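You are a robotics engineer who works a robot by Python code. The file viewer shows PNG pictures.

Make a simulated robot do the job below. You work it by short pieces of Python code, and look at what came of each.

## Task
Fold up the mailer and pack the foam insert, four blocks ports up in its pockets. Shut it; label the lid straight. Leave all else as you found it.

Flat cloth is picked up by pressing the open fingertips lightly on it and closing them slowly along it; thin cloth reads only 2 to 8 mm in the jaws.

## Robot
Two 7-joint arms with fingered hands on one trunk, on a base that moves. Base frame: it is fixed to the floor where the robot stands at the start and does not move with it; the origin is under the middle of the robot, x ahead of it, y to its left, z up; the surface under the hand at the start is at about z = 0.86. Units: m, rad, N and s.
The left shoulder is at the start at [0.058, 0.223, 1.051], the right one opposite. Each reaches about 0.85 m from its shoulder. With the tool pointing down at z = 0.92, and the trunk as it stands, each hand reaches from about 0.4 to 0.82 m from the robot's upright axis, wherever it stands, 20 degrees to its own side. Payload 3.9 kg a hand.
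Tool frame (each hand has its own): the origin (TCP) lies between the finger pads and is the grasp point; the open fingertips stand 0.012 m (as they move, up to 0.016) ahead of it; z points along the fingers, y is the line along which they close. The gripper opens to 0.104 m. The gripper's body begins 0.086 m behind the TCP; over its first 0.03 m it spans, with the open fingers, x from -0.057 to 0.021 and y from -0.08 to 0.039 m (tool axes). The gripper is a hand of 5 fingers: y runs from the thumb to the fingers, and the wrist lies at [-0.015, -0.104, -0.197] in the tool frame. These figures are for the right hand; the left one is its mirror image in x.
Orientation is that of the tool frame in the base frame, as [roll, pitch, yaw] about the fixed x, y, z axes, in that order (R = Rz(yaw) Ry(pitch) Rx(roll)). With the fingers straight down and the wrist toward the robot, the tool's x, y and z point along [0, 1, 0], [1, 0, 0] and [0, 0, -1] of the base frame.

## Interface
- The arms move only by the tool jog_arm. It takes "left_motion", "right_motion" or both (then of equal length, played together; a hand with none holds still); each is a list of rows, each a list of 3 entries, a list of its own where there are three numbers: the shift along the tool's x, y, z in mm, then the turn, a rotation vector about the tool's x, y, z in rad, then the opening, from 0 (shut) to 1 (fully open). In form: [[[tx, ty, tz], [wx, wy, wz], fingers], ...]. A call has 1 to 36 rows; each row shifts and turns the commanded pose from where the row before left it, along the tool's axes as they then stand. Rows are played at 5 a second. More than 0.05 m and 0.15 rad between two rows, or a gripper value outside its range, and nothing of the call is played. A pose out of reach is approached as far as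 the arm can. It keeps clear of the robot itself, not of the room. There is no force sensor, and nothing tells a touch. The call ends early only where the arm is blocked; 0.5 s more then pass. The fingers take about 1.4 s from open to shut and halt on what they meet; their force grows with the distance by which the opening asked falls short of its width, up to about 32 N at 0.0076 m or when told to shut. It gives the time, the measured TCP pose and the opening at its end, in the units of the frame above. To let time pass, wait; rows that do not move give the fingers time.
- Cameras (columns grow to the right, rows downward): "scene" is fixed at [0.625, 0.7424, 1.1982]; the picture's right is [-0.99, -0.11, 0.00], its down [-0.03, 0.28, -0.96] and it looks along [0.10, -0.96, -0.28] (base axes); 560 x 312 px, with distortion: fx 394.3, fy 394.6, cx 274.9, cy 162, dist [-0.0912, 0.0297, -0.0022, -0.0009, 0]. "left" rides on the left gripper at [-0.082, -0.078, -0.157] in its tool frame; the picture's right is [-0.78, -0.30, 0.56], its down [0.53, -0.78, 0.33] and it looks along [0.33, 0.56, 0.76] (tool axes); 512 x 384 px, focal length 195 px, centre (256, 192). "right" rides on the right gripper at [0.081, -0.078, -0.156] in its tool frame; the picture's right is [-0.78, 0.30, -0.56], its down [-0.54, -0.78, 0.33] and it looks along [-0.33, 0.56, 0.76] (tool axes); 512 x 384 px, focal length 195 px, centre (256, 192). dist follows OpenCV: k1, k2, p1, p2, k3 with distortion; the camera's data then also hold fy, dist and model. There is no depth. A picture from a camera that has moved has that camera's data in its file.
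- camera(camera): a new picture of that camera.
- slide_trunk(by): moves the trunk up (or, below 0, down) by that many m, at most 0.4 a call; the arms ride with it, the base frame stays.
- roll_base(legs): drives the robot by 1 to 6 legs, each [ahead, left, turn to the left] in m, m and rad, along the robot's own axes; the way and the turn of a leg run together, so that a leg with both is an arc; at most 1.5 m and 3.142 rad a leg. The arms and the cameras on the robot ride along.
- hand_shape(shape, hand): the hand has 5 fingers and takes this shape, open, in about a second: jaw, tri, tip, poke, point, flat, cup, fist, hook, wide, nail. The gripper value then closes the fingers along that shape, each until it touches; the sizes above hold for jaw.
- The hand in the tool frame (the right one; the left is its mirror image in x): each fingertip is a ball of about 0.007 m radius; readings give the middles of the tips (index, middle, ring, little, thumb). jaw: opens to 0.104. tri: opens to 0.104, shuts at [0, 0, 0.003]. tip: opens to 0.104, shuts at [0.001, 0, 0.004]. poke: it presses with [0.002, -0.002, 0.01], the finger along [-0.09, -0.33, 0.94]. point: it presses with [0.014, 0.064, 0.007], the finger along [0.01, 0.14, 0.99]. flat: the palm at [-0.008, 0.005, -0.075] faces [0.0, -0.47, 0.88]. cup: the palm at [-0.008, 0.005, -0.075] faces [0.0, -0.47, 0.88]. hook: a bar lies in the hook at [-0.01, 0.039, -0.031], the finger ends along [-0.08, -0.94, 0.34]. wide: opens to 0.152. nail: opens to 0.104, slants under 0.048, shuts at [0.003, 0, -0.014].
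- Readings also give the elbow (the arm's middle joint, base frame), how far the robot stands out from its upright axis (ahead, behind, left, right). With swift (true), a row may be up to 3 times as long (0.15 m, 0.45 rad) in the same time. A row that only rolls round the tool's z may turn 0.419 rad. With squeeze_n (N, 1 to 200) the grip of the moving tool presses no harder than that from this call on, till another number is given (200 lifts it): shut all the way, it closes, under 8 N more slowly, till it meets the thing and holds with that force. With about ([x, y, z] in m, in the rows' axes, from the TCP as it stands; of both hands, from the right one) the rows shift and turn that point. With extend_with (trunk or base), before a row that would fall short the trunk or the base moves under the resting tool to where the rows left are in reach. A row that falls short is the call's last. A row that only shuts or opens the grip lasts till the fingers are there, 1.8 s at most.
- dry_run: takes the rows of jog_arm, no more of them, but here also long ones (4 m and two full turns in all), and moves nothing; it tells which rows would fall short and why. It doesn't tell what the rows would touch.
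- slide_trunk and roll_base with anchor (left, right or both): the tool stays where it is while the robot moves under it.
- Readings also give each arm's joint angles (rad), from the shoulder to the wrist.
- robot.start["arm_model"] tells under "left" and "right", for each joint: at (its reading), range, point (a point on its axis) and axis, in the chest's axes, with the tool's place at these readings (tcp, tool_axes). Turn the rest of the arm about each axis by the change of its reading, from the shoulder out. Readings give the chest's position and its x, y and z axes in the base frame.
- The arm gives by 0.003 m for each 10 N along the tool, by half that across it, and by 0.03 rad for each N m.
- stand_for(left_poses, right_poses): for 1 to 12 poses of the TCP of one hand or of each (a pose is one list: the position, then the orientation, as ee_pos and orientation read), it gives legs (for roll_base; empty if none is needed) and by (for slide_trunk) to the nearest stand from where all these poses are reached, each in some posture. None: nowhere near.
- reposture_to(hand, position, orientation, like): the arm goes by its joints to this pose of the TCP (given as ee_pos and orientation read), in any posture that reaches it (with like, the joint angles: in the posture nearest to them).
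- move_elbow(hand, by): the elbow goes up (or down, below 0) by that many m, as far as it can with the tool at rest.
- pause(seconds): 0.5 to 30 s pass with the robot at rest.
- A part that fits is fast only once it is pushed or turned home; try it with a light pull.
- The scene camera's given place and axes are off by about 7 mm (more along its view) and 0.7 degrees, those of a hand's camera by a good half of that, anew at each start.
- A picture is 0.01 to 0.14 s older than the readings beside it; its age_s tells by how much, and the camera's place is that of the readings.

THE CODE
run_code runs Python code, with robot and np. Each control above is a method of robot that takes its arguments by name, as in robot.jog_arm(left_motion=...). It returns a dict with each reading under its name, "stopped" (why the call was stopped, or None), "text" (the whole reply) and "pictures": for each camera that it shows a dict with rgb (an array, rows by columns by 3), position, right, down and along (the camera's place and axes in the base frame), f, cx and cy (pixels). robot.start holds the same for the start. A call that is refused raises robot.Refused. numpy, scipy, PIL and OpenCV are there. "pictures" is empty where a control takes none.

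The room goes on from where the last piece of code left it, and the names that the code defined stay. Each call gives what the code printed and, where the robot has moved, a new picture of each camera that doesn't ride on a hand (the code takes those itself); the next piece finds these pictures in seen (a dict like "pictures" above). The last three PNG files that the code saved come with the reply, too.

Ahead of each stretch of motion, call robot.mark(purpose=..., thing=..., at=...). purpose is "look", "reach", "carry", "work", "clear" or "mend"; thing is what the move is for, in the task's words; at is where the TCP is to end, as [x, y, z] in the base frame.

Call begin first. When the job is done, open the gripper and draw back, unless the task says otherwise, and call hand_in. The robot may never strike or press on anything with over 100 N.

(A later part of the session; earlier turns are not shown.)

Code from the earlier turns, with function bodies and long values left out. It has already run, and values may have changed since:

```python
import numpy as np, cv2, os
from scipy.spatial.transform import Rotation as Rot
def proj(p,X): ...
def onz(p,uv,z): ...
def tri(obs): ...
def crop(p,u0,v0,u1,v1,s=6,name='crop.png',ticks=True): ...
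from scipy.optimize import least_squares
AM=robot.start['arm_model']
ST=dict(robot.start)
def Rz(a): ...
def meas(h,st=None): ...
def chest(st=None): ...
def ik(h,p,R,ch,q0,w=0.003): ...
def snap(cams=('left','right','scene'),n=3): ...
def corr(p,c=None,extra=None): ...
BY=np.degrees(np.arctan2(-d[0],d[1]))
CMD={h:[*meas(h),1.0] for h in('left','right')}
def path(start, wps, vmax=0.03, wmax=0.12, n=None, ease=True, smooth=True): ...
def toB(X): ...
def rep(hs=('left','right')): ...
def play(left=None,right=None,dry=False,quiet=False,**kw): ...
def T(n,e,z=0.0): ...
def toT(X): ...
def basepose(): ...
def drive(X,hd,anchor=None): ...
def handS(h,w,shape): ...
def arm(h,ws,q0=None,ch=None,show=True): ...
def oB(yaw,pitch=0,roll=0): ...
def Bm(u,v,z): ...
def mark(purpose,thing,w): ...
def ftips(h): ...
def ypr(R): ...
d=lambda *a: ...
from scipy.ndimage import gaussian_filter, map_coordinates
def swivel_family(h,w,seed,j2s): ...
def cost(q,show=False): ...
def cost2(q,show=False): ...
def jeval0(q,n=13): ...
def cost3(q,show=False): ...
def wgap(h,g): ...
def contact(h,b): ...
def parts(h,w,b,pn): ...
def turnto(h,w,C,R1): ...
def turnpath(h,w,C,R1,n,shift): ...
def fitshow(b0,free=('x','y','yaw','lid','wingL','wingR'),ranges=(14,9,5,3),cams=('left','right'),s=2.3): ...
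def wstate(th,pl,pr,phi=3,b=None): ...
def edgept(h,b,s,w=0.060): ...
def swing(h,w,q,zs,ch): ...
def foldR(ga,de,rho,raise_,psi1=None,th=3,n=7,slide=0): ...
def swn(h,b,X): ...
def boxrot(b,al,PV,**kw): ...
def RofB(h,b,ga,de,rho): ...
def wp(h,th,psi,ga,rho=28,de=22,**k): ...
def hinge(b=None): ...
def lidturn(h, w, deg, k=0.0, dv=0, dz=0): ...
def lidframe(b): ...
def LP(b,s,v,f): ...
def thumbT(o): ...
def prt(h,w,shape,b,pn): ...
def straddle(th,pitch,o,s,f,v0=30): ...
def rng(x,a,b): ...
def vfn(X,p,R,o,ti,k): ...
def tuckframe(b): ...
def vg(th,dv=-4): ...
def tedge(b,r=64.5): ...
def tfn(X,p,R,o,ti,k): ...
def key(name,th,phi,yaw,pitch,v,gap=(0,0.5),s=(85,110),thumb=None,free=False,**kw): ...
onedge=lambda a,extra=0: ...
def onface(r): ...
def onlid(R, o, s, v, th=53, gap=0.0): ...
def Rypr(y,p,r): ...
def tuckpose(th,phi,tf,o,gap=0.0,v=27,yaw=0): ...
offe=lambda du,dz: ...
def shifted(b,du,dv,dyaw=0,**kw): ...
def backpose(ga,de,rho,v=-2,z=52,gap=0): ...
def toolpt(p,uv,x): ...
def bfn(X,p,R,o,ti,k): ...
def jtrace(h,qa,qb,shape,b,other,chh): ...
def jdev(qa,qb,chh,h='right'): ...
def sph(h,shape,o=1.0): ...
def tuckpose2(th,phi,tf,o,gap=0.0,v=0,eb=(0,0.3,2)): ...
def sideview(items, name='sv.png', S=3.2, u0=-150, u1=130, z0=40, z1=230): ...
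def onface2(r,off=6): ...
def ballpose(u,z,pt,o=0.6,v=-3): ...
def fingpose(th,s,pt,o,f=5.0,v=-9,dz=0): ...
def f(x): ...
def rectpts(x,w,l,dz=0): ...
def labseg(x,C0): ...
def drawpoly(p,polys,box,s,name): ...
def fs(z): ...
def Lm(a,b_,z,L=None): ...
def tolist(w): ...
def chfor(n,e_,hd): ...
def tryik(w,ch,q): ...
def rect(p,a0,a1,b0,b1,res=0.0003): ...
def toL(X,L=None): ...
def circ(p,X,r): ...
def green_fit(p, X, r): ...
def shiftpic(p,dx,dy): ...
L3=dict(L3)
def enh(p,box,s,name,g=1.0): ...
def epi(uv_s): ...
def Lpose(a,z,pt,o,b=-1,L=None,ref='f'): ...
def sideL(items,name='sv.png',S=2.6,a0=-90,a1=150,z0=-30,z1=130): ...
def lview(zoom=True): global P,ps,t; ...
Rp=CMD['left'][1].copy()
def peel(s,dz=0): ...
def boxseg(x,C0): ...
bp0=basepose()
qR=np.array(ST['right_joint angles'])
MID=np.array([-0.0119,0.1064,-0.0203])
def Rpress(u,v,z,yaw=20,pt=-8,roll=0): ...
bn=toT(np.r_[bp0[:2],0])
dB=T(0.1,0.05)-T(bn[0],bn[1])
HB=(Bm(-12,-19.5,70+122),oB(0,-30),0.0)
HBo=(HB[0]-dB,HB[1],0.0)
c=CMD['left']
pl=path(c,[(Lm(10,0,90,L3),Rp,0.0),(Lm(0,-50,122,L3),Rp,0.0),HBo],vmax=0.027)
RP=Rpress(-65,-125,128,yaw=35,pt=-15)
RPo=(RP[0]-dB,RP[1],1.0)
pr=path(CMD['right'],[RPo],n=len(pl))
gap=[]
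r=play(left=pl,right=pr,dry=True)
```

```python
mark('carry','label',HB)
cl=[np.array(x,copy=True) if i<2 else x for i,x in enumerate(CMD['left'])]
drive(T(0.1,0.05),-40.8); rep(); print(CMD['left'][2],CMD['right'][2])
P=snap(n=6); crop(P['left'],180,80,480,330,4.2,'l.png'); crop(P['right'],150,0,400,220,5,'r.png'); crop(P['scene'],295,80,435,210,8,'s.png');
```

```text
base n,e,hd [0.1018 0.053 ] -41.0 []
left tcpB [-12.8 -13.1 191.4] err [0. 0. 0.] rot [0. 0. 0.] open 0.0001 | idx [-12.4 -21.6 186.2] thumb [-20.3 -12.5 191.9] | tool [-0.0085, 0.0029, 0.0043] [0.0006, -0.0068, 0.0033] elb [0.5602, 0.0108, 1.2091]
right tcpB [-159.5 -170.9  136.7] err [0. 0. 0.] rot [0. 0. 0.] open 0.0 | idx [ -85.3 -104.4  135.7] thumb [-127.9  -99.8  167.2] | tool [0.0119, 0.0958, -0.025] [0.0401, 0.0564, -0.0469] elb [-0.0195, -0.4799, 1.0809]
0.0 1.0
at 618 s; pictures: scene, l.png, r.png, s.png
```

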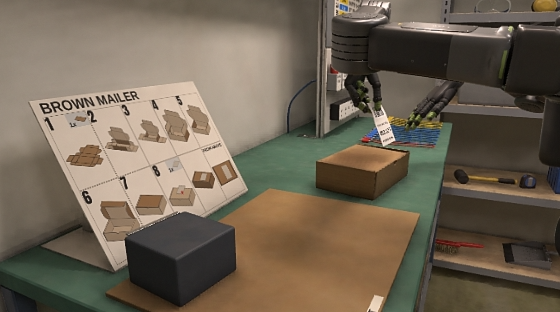

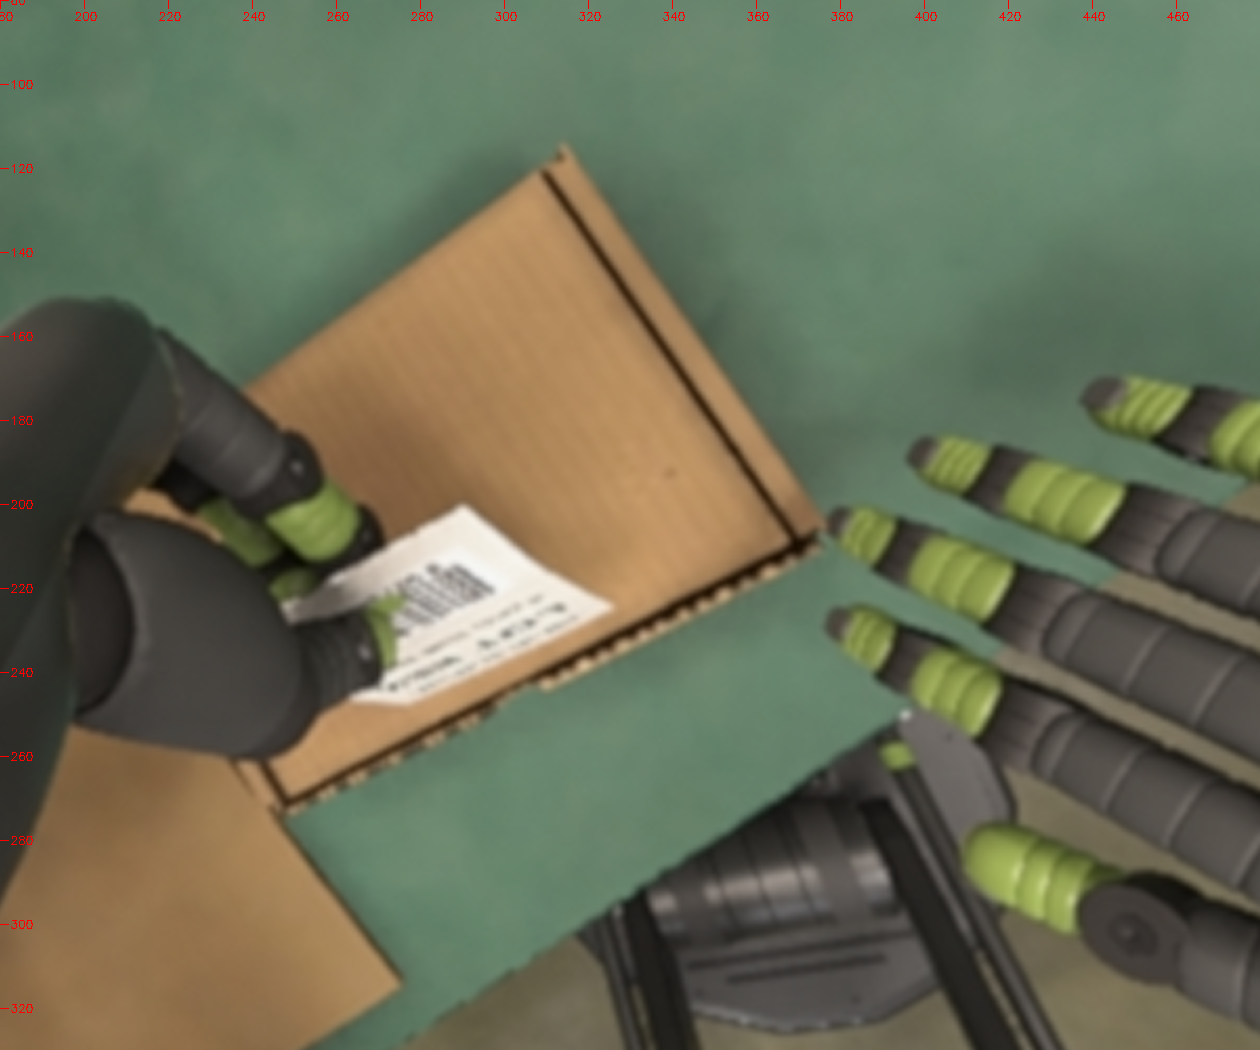

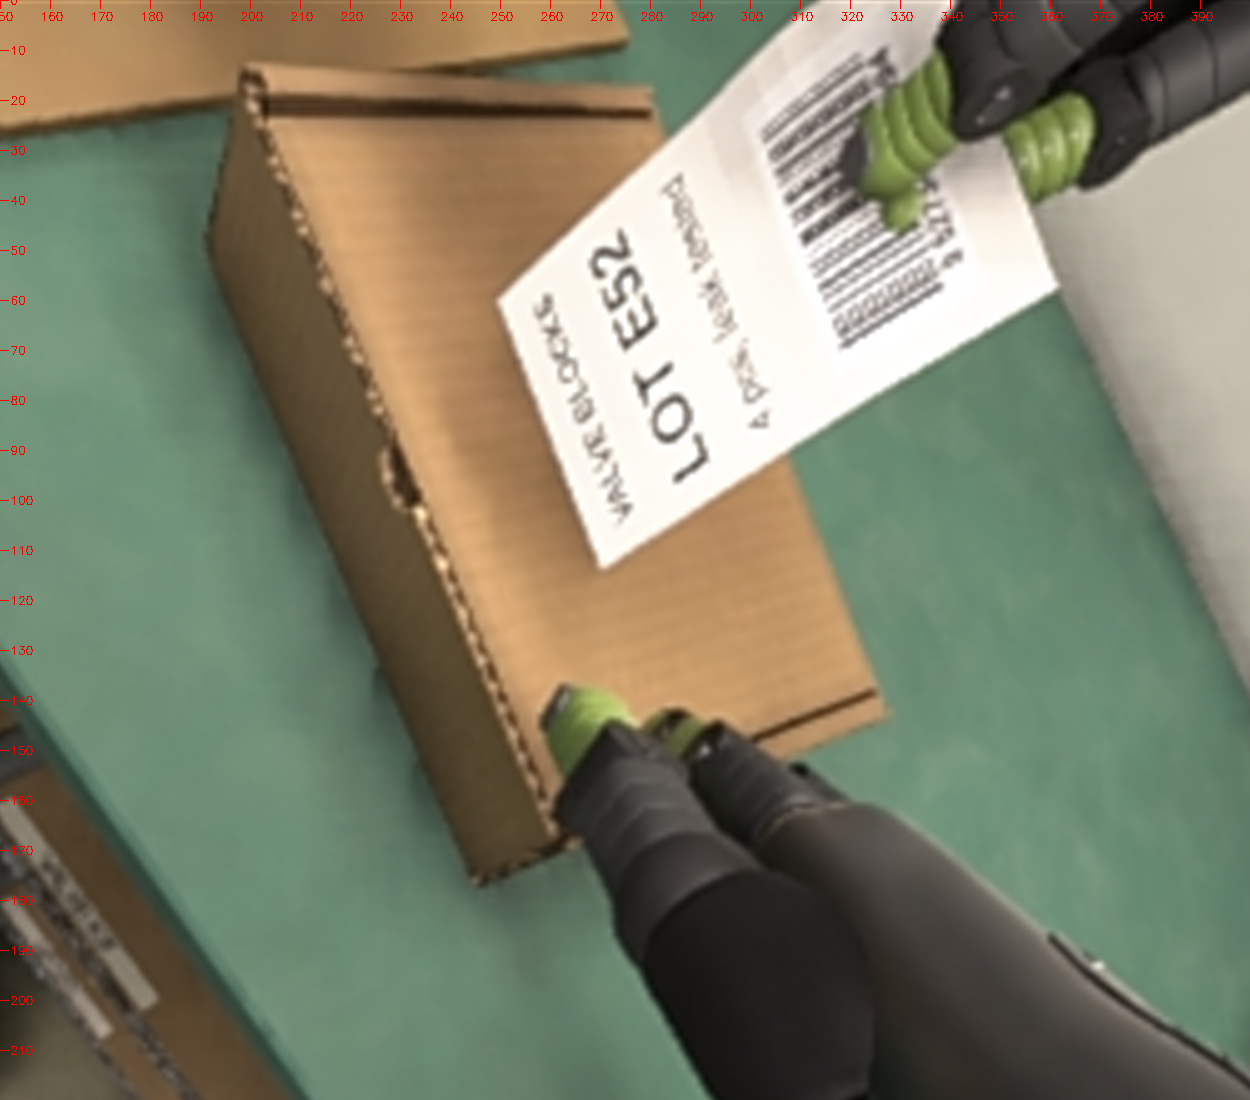

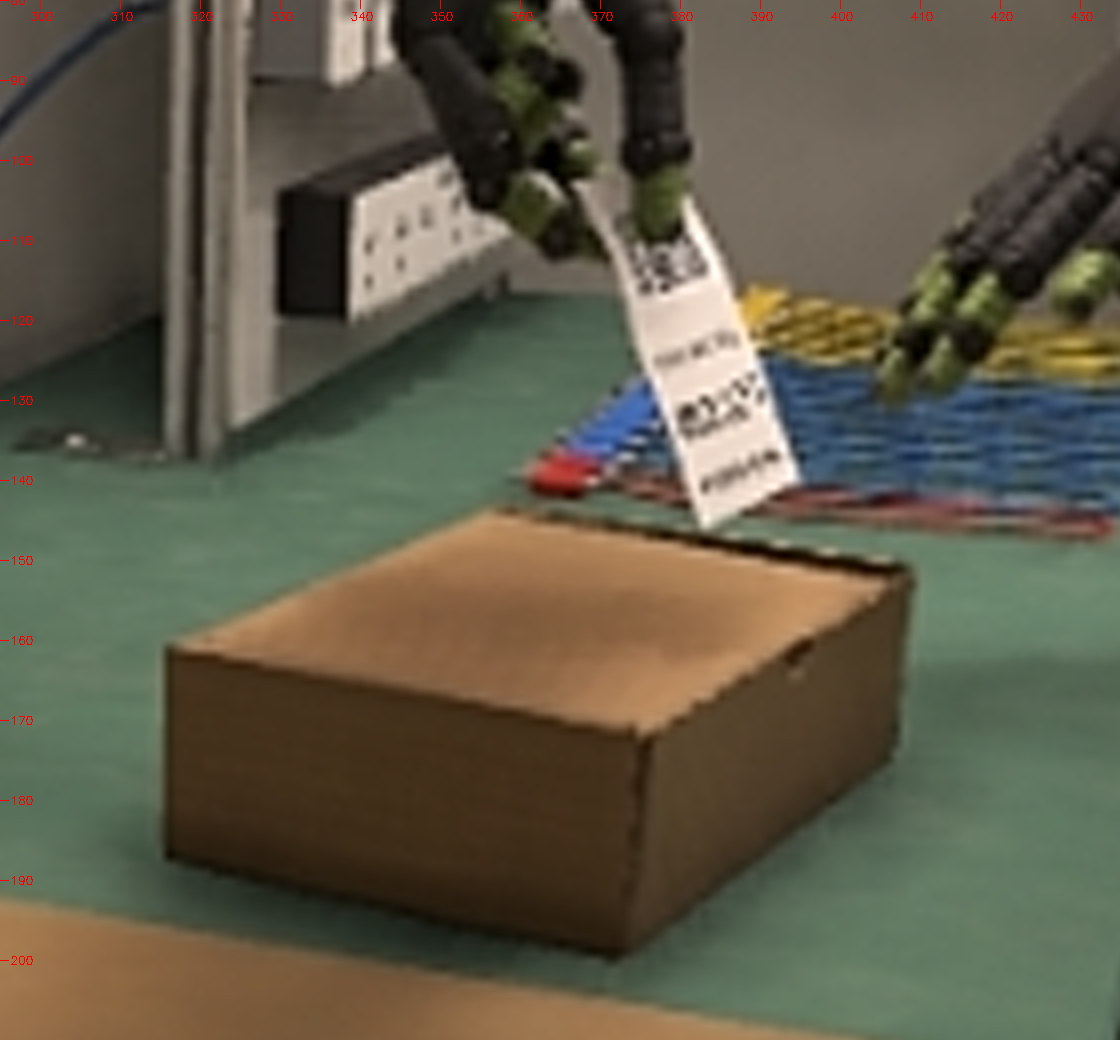

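```python
def fitline(p,a,b_,mode='edge',hw=3.0,trim=0.12,n=40):
    im=gaussian_filter(255*(p['rgb']/255.)**1.0,(0.5,0.5,0)); a=np.array(a,float); b_=np.array(b_,float)
    for it in range(2):
        t=(b_-a)/np.linalg.norm(b_-a); nn=np.array([-t[1],t[0]]); s=np.arange(-hw,hw+.01,0.05); ts=np.linspace(trim,1-trim,n); pts=[]
        for k in ts:
            c=a+(b_-a)*k; G=sum(np.stack([map_coordinates(im[...,ch_],[c[1]+nn[1]*s+t[1]*j,c[0]+nn[0]*s+t[0]*j],order=3,mode='nearest') for ch_ in range(3)],-1) for j in(-1,0,1))
            g=np.linalg.norm(np.gradient(G,axis=0),axis=-1) if mode=='edge' else -G.sum(1)
            pts.append((k,s[g.argmax()]))
        pts=np.array(pts); f=least_squares(lambda z:z[0]+z[1]*pts[:,0]-pts[:,1],[0,0],loss='cauchy',f_scale=0.25)
        a,b_=a+nn*f.x[0],b_+nn*(f.x[0]+f.x[1]); hw=min(hw,1.8)
    return a,b_,np.median(np.abs(f.fun))
def isect(l1,l2):
    a,b_=l1[:2]; c,d_=l2[:2]; s=np.linalg.solve(np.c_[b_-a,c-d_],c-a); return a+(b_-a)*s[0]
pL,pR=P['left'],P['right']; ql,qr,qs=corr(pL),corr(pR),corr(P['scene'])
def linez(q,l,z):
    X=toB(onz(q,np.array(l[:2]),0.8625+z/1000))*1000; dd=X[1]-X[0]; an=(np.degrees(np.arctan2(dd[1],dd[0]))+45)%90-45; return X[:,:2].round(1).tolist(),round(an,2),round(l[2],2)
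print('L back',linez(ql,fitline(pL,(240,171),(310,117.5)),69.5))
print('L groove R',linez(ql,fitline(pL,(309.5,120.5),(369.5,209.3),'dark'),68.5))
print('L outer R',linez(ql,fitline(pL,(314.5,114.5),(374,202)),69.5))
print('L front groove',linez(ql,fitline(pL,(249,270.5),(369,209),'dark',hw=2),68))
print('R back',linez(qr,fitline(pR,(308,92),(327,142)),69.5))
print('R groove L',linez(qr,fitline(pR,(203,21.5),(280,22),'dark'),68.5))
print('R groove R',linez(qr,fitline(pR,(299,148),(325,138.3),'dark'),68.5))
def labcorners(P,Lc,Rc,show=True):
    # Lc,Rc: rough pixels of (left edge upper point, bottom-left, bottom-right, right edge upper point)
    out=[]
    for p,c in((P['left'],Lc),(P['right'],Rc)):
        l=[fitline(p,c[i],c[i+1],hw=2.5,trim=0.15) for i in range(3)]; out.append((isect(l[0],l[1]),isect(l[1],l[2])))
    X=[]
    for k in(0,1):
        x,res=tri([(corr(P['left']),out[0][k]),(corr(P['right']),out[1][k])]); X.append(x)
        if show: print('corner',(toB(x)*1000).round(1),res,out[0][k].round(1),out[1][k].round(1),proj(corr(P['scene']),x[None]).round(1))
    dd=toB(X[0])-toB(X[1]); print('edge len',(np.linalg.norm(dd)*1000).round(1),'yaw',(-np.degrees(np.arctan2(dd[0],dd[1]))).round(2),'slope',np.degrees(np.arctan2(dd[2],dd[1])).round(2),'mid',(toB((X[0]+X[1])/2)*1000).round(1)); return X
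XC=labcorners(P,[(264,246),(277.5,247.7),(326,224.3),(305,213.5)],[(286,26),(249,60),(270.5,114),(320,82)])
x,res=tri([(ql,(290.3,199.7)),(qr,(361.7,57.3))]); print('top right',(toB(x)*1000).round(1),res)
for nm,a,b_ in(('groove R back',(309.5,120.5),(325,138.3)),('groove L front',(247.5,271),(202.3,22))):
    x,res=tri([(ql,a),(qr,b_)]); print(nm,(toB(x)*1000).round(1),res)
```

```text
L back ([[76.5, 22.3], [75.5, -112.5]], np.float64(-0.42), np.float64(0.05))
L groove R ([[74.3, -109.4], [-75.6, -107.9]], np.float64(-0.54), np.float64(0.02))
L outer R ([[76.6, -119.2], [-69.5, -118.1]], np.float64(-0.43), np.float64(0.05))
L front groove ([[-74.5, 107.5], [-76.8, -107.2]], np.float64(-0.62), np.float64(0.11))
R back ([[76.4, -20.3], [76.3, -118.3]], np.float64(-0.04), np.float64(0.05))
R groove L ([[-74.3, 108.2], [76.3, 110.5]], np.float64(0.87), np.float64(0.06))
R groove R ([[5.3, -109.6], [75.5, -110.3]], np.float64(-0.58), np.float64(0.05))
corner [-55.2  22.5 106.4] [array([ 0., -0.]), array([-0., -0.])] [277.5 247.8] [249.3  59.7] [[382.9 145.5]]
corner [-58.9 -53.8 108. ] [array([ 0.2, -0.1]), array([-0.1, -0.2])] [327.1 225. ] [270.2 113.9] [[395.2 139.5]]
edge len 76.5 yaw -2.77 slope -1.22 mid [-57.  -15.7 107.2]
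top right [ -4.6 -54.  208.9] [array([ 0.1, -0.1]), array([-0. , -0.2])]
groove R back [  74.1 -110.    69.6] [array([ 0.2, -0.2]), array([-0.1, -0.2])]
groove L front [-74.  110.9  65.8] [array([ 0.4, -0.4]), array([-0.3, -0.8])]
at 618 s; pictures: none, as the robot has not moved
```

```python
def align(XC,target,yaw=-0.45):
    p,R=meas('left'); e0=XC[0]-XC[1]; e0/=np.linalg.norm(e0); e1=Rz(BY+yaw)@np.array([0,1.,0]); ax=np.cross(e0,e1); dR=Rot.from_rotvec(ax).as_matrix()
    mid=(XC[0]+XC[1])/2; newp=target-dR@(mid-p); c=CMD['left']
    return (newp-(p-c[0]),dR@c[1],0.0)
w=align(XC,Bm(-57,-19,76)); print((toB(w[0])*1000).round(1),ypr(w[1]).round(2))
pp=path(CMD['left'],[w],vmax=0.008)
r=play(left=pp,dry=True)
def predpix(X,p): return [tuple(x) for x in proj(corr(p),np.array(X))]
if 'every row' in r['text']:
    mark('carry','label',w); play(left=pp)
    P=snap(n=6); up_=d(0.42*30,0,0.91*30)
    Xg=[Bm(-56.7,19.2,76)+up_,Bm(-56.7,19.2,76),Bm(-57.3,-57.2,76),Bm(-57.3,-57.2,76)+up_]
    XC=labcorners(P,predpix(Xg,P['left']),predpix(Xg,P['right']))
    tg=[np.array([Bm(-57,19,68),Bm(-57,-57,68),Bm(57,-57,69.5),Bm(57,19,69.5)]),np.array(XC)]
    drawpoly(P['left'],tg,(220,130,400,300),6.5,'l.png'); drawpoly(P['right'],tg,(180,10,380,190),6,'r.png')
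```

```text
[-12.9 -16.4 160.3] [  2.29 -29.97   1.22]
6 rows: ['every row is in reach']
left tcpB [-12.  -16.9 160.4] err [ 0.8 -0.5  0.1] rot [-0.2 -0.4  0.1] open 0.0001 | idx [-11.3 -25.3 155.1] thumb [-19.6 -16.6 160.9] | tool [-0.0085, 0.0029, 0.0043] [0.0006, -0.0068, 0.0033] elb [0.5595, 0.006, 1.1932]
corner [-56.7  18.1  74.5] [array([-0.5,  0.4]), array([0.2, 0.7])] [278.4 247.7] [240.1  77.3] [[383.3 157.7]]
corner [-57.  -57.8  74.6] [array([-0.2,  0.1]), array([0.1, 0.2])] [327.3 225.3] [260.2 126.2] [[394.1 151.5]]
edge len 75.9 yaw -0.29 slope -0.05 mid [-56.9 -19.8  74.5]
at 620 s; pictures: scene, l.png, r.png
```

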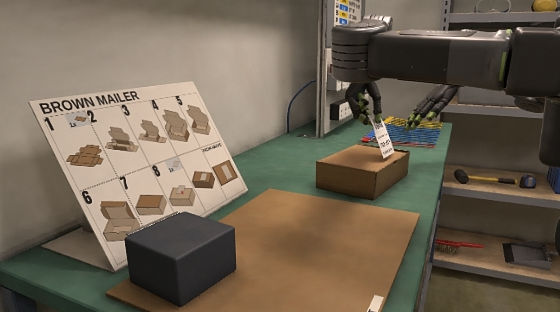

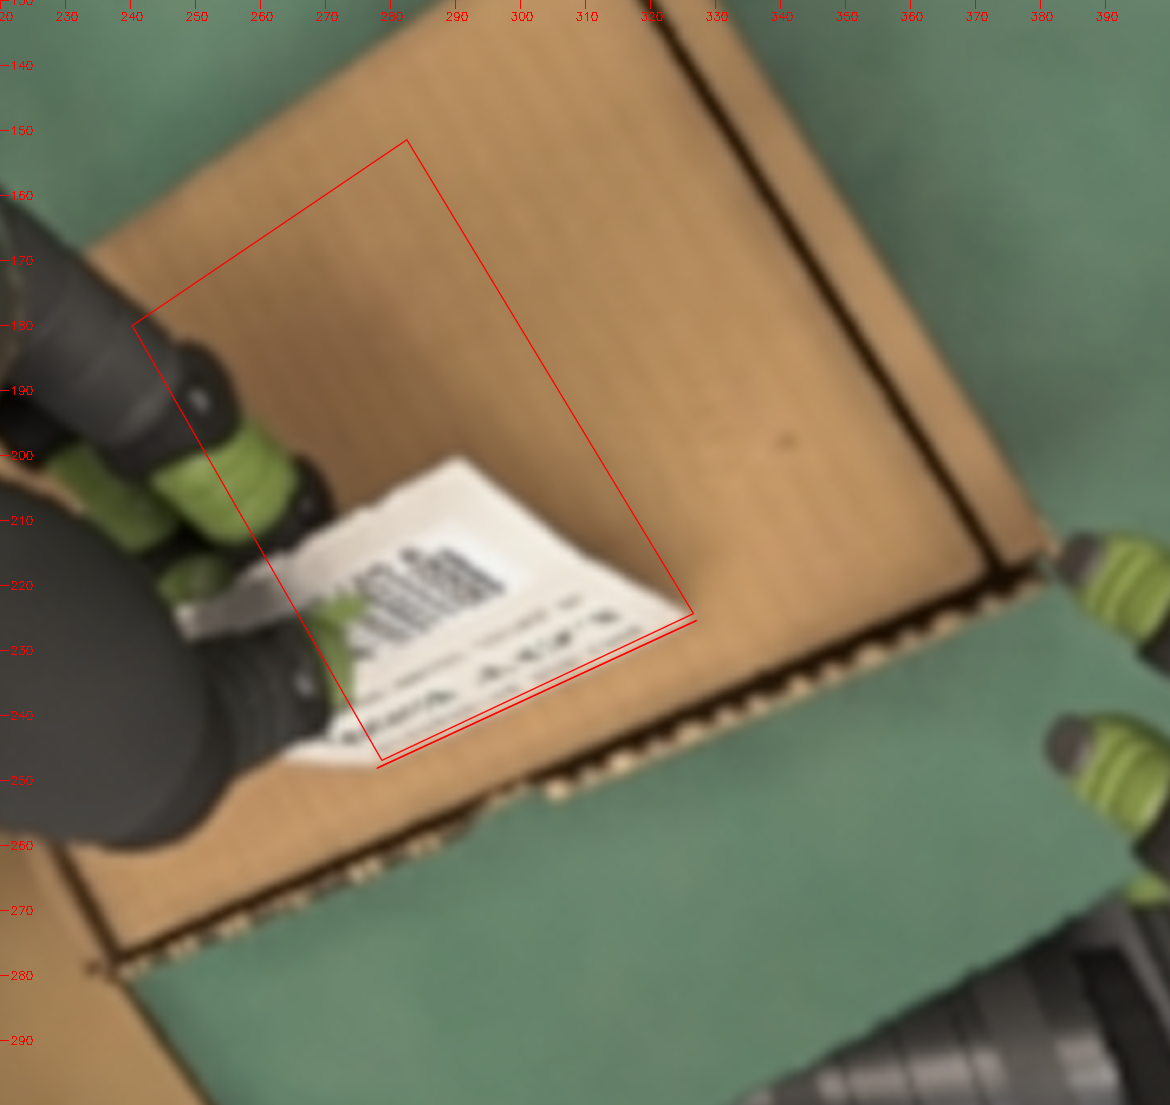

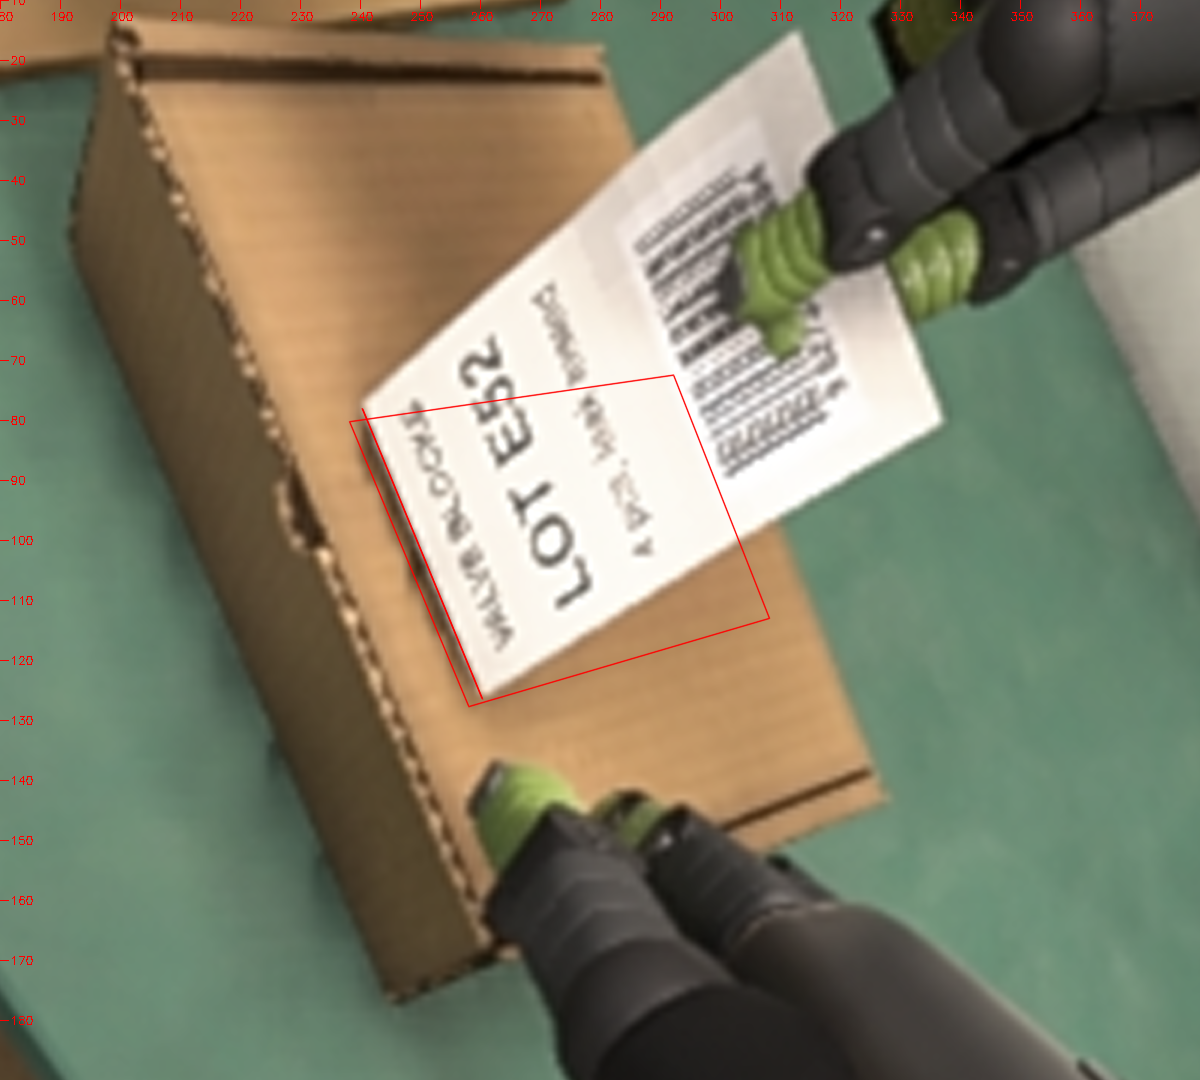

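```python
c=CMD['left']; Rl=c[1].copy(); cb=toB(c[0])*1000; pb=toB(meas('left')[0])*1000; off=cb-pb
def lay(u,z): return (Bm(u+off[0]*0.5,cb[1]+0.5,z),Rl,0.0)
W=[lay(-11.5,153.5),lay(5,141.5),lay(18,126),lay(26.4,111)]
pp=path(c,W,vmax=0.007)
r=play(left=pp,dry=True)
def lidview():
    global P
    P=snap(n=6); tg=[np.array([Bm(-57,19,68),Bm(-57.6,-57,68),Bm(56.4,-57.9,69.5),Bm(57,18.1,69.5)])]
    drawpoly(P['left'],tg,(210,120,420,320),5.6,'l.png'); drawpoly(P['right'],tg,(180,10,380,190),6,'r.png')
if 'every row' in r['text']:
    mark('carry','label',W[-1]); play(left=pp); lidview()
    Xg=[Bm(-30,19.2,71),Bm(-56.7,19.2,68),Bm(-57.3,-57.2,68),Bm(-30,-57.2,71)]
    XC=labcorners(P,predpix(Xg,P['left']),predpix(Xg,P['right']))
```

```text
12 rows: ['every row is in reach']
left tcpB [ 28.3 -16.  113.5] err [ 2.3 -0.1  2.5] rot [ 0.  -0.2 -0.1] open 0.0001 | idx [ 29.  -24.3 108.1] thumb [ 20.7 -15.7 114. ] | tool [-0.0085, 0.0029, 0.0043] [0.0006, -0.0068, 0.0033] elb [0.5543, -0.0018, 1.1688]
corner [-55.2  20.4  66.8] [array([ 0.1, -0.1]), array([-0. , -0.1])] [284.2 286.8] [238.6  79.8] [[382.2 160.9]]
corner [-55.9 -56.6  66.6] [array([ 0.4, -0.2]), array([-0.1, -0.3])] [344.2 264.9] [258.2 128. ] [[393.3 154.5]]
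edge len 77.0 yaw -0.55 slope 0.1 mid [-55.6 -18.1  66.7]
at 622 s; pictures: scene, l.png, r.png
```

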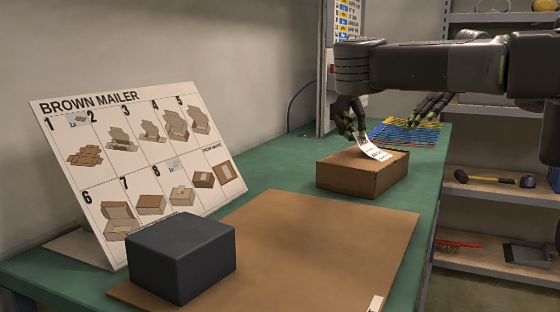

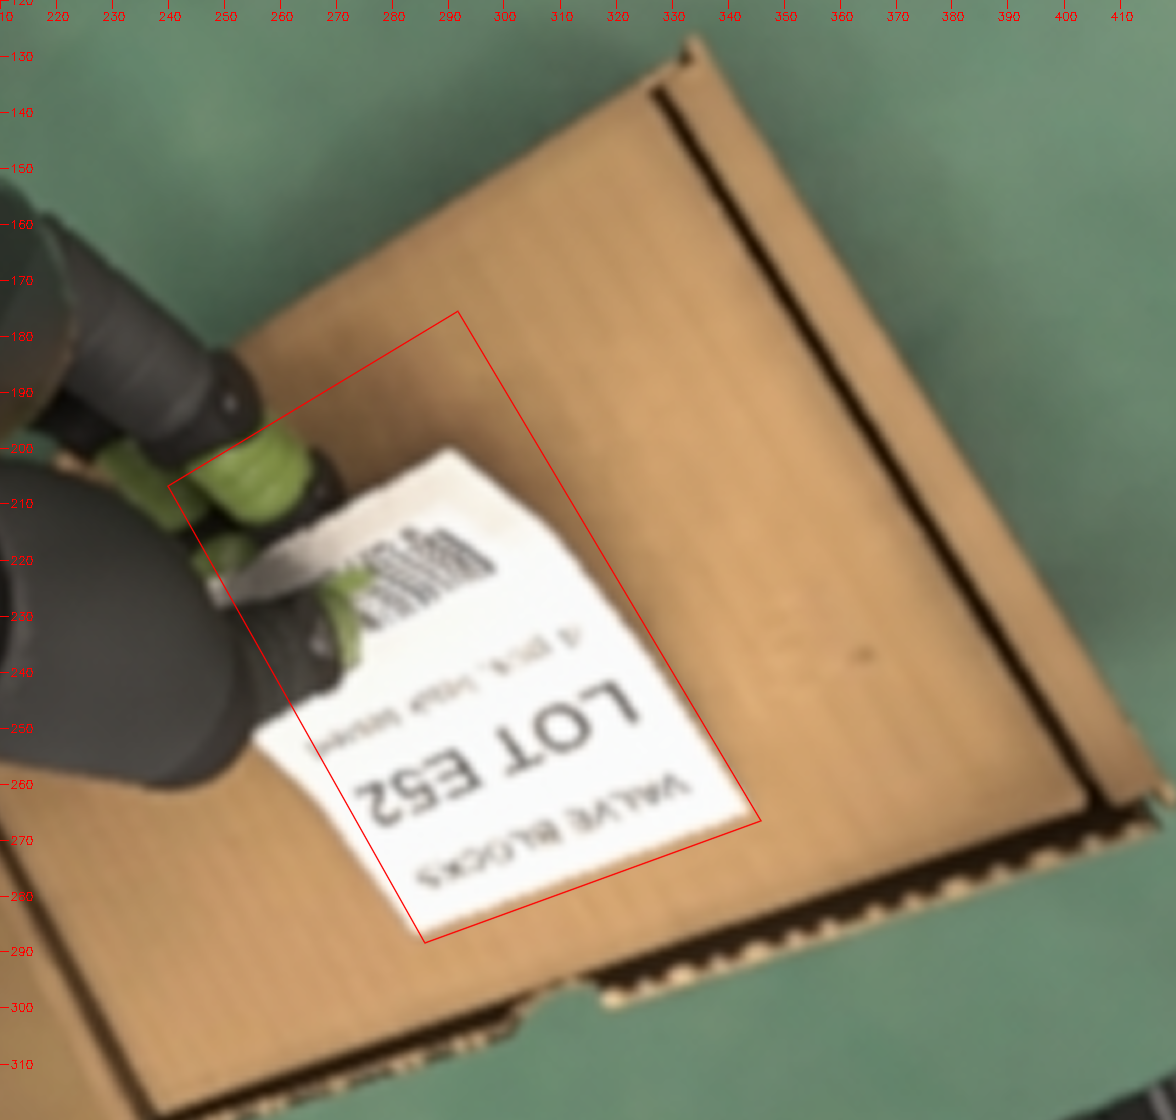

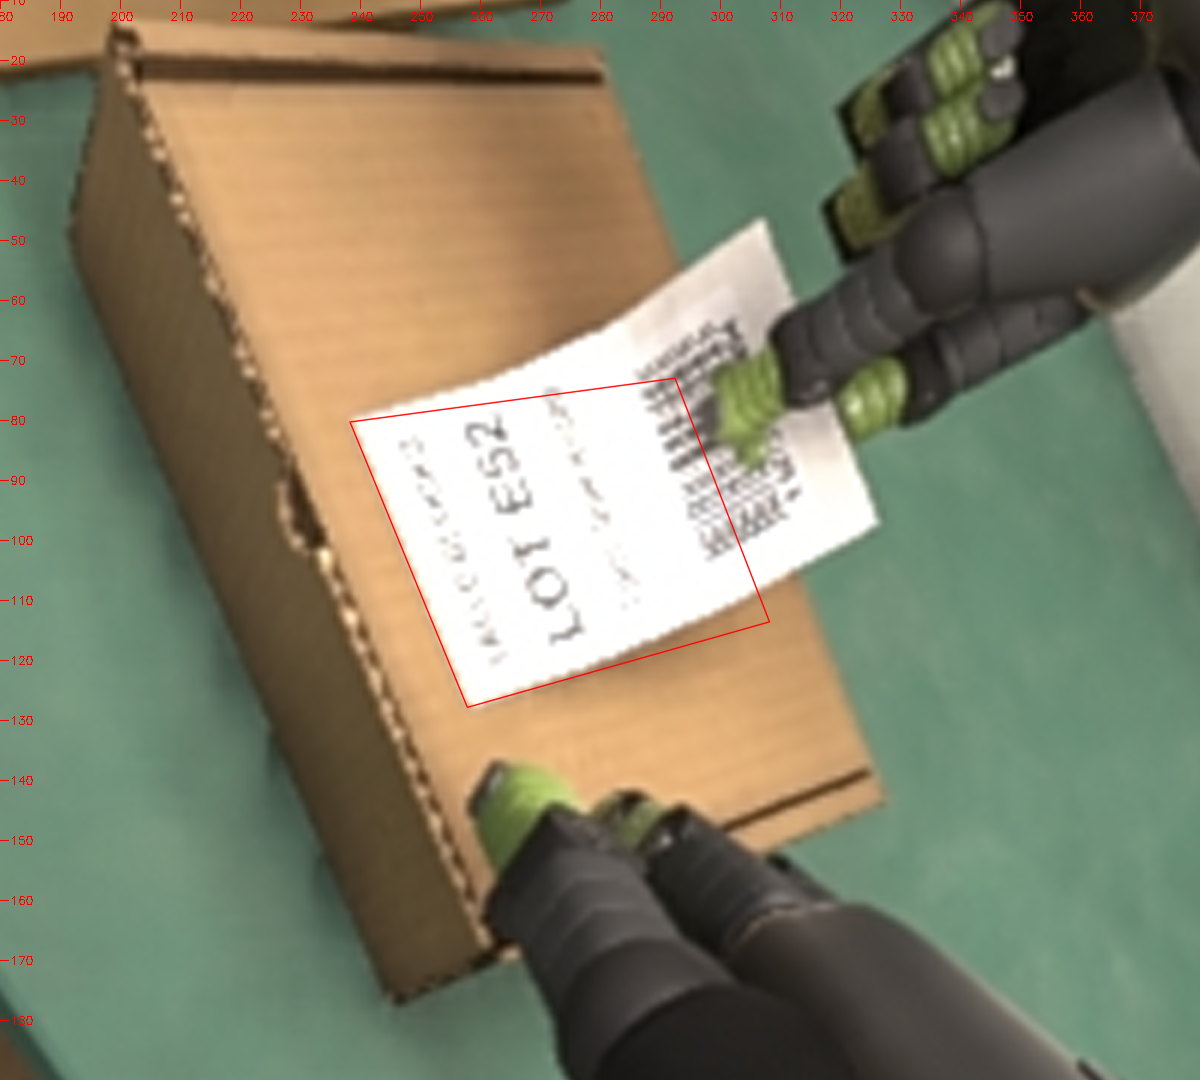

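```python
lidz=lambda u:67.9+u*0.022
TIPS=np.array([[0.0119,0.0958,-0.025],[-0.0119,0.1064,-0.0203],[-0.0329,0.0975,-0.0235],[-0.0558,0.0766,-0.0357],[0.0401,0.0564,-0.0469]])
def pat(u,dz,v=-4,yaw=15,pt=17,roll=3): return Rpress(u,v,lidz(u)+7+dz,yaw=yaw,pt=pt,roll=roll)
for roll in(3,-3):
    w=pat(-33,0,roll=roll); print(roll,(toB(w[0]+TIPS@w[1].T)*1000).round(1).tolist())
w=pat(-33,0); X,r_,lab=handS('right',w,'flat'); Xb=toB(X)*1000
print([(l,int(x[0]),int(x[1]),round(x[2]-rr*1000,1)) for x,rr,l in zip(Xb,r_,lab) if x[2]-rr*1000<80])
wl=lay(31.5,86.5)
Wr=[pat(-48,28,v=-40,yaw=22,pt=8),pat(-34,12)]
pr=path(CMD['right'],Wr,vmax=0.02,wmax=0.08); pl=path(CMD['left'],[wl],n=len(pr)); print(len(pr))
gap=[];low=[]
for a,b_ in zip(pl,pr):
    XL,rL,_=handS('left',a,'tri'); XR,rR,_=handS('right',b_,'flat'); gap.append(int(((np.linalg.norm(XL[:,None]-XR[None],axis=-1)-rL[:,None]-rR[None]).min()*1000))); low.append(int((toB(XR)[:,2]-rR).min()*1000))
print(gap,low)
arm('right',pr[::3]+[pr[-1],pat(-33,-10),pat(66,-10)])
play(left=pl,right=pr,dry=True);
```

```text
3 [[-50.3, 15.9, 76.8], [-33.0, -4.0, 74.2], [-36.7, -26.7, 73.5], [-53.4, -55.2, 77.9], [-100.0, 31.2, 87.7]]
-3 [[-50.3, 16.0, 74.3], [-33.0, -4.0, 74.2], [-36.7, -26.7, 75.7], [-53.6, -54.6, 82.5], [-100.3, 32.3, 82.3]]
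Traceback (most recent call last):
  File "code307", line 3, in sph
    if shape!='jaw': return _sph_mid(h,shape,o)
                            ~~~~~~~~^^^^^^^^^^^
  File "code210", line 3, in sph
    if shape!='tri': return _sph_old(h,shape,o)
                            ~~~~~~~~^^^^^^^^^^^
  File "code65", line 12, in sph
    t=tipsT('right',shape,o); S=[]
  File "code65", line 8, in tipsT
    t=TIPS['flat'].copy() if shape=='flat' else TIPS['jaw0']+(TIPS['jaw1']-TIPS['jaw0'])*o
      ~~~~^^^^^^^^
IndexError: only integers, slices (`:`), ellipsis (`...`), numpy.newaxis (`None`) and integer or boolean arrays are valid indices
at 622 s; pictures: none, as the robot has not moved
```

```python
FTIPS=TIPS.copy()
import linecache,re
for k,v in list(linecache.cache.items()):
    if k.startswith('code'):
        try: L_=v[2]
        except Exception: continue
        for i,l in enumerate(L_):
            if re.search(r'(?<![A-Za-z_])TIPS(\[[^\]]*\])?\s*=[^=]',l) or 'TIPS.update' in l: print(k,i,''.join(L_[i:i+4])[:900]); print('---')
```

```text
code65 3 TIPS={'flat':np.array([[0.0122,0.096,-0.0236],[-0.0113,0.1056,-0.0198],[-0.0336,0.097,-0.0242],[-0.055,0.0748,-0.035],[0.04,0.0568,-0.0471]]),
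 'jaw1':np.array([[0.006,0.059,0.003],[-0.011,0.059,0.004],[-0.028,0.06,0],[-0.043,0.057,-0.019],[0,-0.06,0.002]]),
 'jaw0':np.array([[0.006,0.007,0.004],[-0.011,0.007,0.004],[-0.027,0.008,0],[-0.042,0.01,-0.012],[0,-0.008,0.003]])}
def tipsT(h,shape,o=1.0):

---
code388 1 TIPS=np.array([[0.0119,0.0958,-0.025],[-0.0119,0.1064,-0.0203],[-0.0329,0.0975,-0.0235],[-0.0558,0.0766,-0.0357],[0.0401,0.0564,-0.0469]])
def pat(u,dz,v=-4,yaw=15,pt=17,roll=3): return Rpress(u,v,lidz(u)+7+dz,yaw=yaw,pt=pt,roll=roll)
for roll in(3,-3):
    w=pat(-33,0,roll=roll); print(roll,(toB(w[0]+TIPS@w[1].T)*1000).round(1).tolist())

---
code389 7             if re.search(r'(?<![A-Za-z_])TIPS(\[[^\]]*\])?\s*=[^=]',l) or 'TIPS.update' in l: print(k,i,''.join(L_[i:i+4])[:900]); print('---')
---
at 622 s; pictures: none, as the robot has not moved
```

```python
exec(''.join(linecache.cache['code65'][2][3:6]))
w=pat(-33,0); X,r_,lab=handS('right',w,'flat'); Xb=toB(X)*1000
print([(l,int(x[0]),int(x[1]),float(round(x[2]-rr*1000,1))) for x,rr,l in zip(Xb,r_,lab) if x[2]-rr*1000<80])
wl=lay(31.5,86.5)
Wr=[pat(-48,30,v=-45,yaw=22,pt=6),pat(-34,12)]
pr=path(CMD['right'],Wr,vmax=0.02,wmax=0.08); pl=path(CMD['left'],[wl],n=len(pr)); print(len(pr))
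gap=[];low=[]
for a,b_ in zip(pl,pr):
    XL,rL,_=handS('left',a,'tri'); XR,rR,_=handS('right',b_,'flat'); gap.append(int(((np.linalg.norm(XL[:,None]-XR[None],axis=-1)-rL[:,None]-rR[None]).min()*1000))); low.append(int((toB(XR)[:,2]-rR).min()*1000))
print(gap,low)
arm('right',pr[::3]+[pr[-1],pat(-33,-10),pat(66,-10)])
play(left=pl,right=pr,dry=True);
```

```text
[('idxT', -49, 16, 68.6), ('idx', -59, 13, 71.4), ('idx', -70, 10, 74.0), ('idx', -80, 6, 76.6), ('idx', -90, 3, 79.3), ('idxP', -90, 3, 79.3), ('midT', -33, -3, 66.5), ('mid', -44, -6, 69.6), ('mid', -55, -9, 72.5), ('mid', -66, -12, 75.4), ('mid', -78, -16, 78.3), ('midP', -78, -16, 78.3), ('ringT', -37, -27, 67.0), ('ring', -47, -30, 69.7), ('ring', -58, -32, 72.3), ('ring', -68, -35, 74.9), ('ring', -78, -38, 77.4), ('ringP', -78, -38, 77.4), ('litT', -55, -54, 69.7), ('lit', -63, -56, 72.0), ('lit', -72, -57, 74.1), ('lit', -80, -58, 76.2), ('lit', -89, -60, 78.3), ('litP', -89, -60, 78.3)]
12
[109, 102, 91, 82, 73, 65, 59, 53, 48, 44, 43, 43] [120, 117, 113, 109, 105, 101, 97, 92, 88, 83, 79, 78]
right [ 1.08  0.84 -0.82  2.22  1.32 -1.68  0.39] err 0.0 0.0 elbB [-347. -432.  215.] wrB [-194. -209.  351.]
right [ 0.95  0.81 -0.85  2.35  1.07 -1.55  0.58] err 0.0 0.0 elbB [-355. -422.  183.] wrB [-225. -180.  312.]
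right [ 0.78  0.72 -0.92  2.43  0.69 -1.46  0.77] err 0.0 0.0 elbB [-363. -398.  138.] wrB [-253. -144.  262.]
right [ 0.64  0.58 -1.06  2.4   0.23 -1.43  0.89] err 0.0 0.0 elbB [-368. -356.   91.] wrB [-272.  -95.  211.]
right [ 0.6   0.53 -1.11  2.37  0.09 -1.41  0.93] err 0.0 0.0 elbB [-372. -341.   77.] wrB [-276.  -78.  194.]
right [ 0.56  0.54 -1.13  2.33  0.04 -1.34  0.94] err 0.0 0.0 elbB [-384. -343.   72.] wrB [-275.  -78.  172.]
right [ 0.72  0.45 -1.07  2.02  0.21 -1.19  0.85] err 0.0 0.0 elbB [-332. -325.   91.] wrB [-177.  -78.  174.]
right [ 0.72  0.45 -1.07  2.02  0.21 -1.19  0.85] err 0.0 0.0 elbB [-332. -325.   91.] wrB [-177.  -78.  174.]
12 rows: ['every row is in reach']
at 622 s; pictures: scene
```

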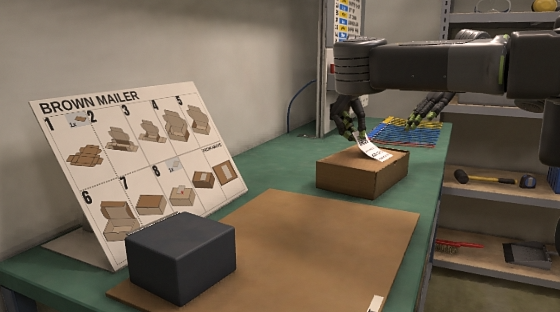

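```python
mark('carry','label',wl); play(left=pl,right=pr); print((toB(ftips('right'))*1000).round(1).tolist())
lidview()
crop(P['scene'],300,110,440,205,9,'s.png');
```

```text
left tcpB [ 33.5 -15.7  87.1] err [2.4 0.2 0.6] rot [ 0.1 -0.2 -0.1] open 0.0001 | idx [ 34.2 -24.1  81.7] thumb [ 26.  -15.3  88.2] | tool [-0.0085, 0.0029, 0.0043] [0.0007, -0.007, 0.0028] elb [0.5507, -0.0042, 1.1573]
right tcpB [-130.6  -15.9   36.9] err [-0.3 -1.2  0.6] rot [0.1 0.1 0.2] open 0.0 | idx [-51.5  15.   89.2] thumb [-101.3   30.2  100.2] | tool [0.0119, 0.0958, -0.025] [0.0401, 0.0564, -0.0469] elb [0.0058, -0.3906, 0.944]
[[-51.5, 15.0, 89.2], [-34.2, -4.8, 86.5], [-37.8, -27.5, 85.9], [-54.5, -56.1, 90.3], [-101.3, 30.2, 100.2]]
at 626 s; pictures: scene, l.png, r.png, s.png
```

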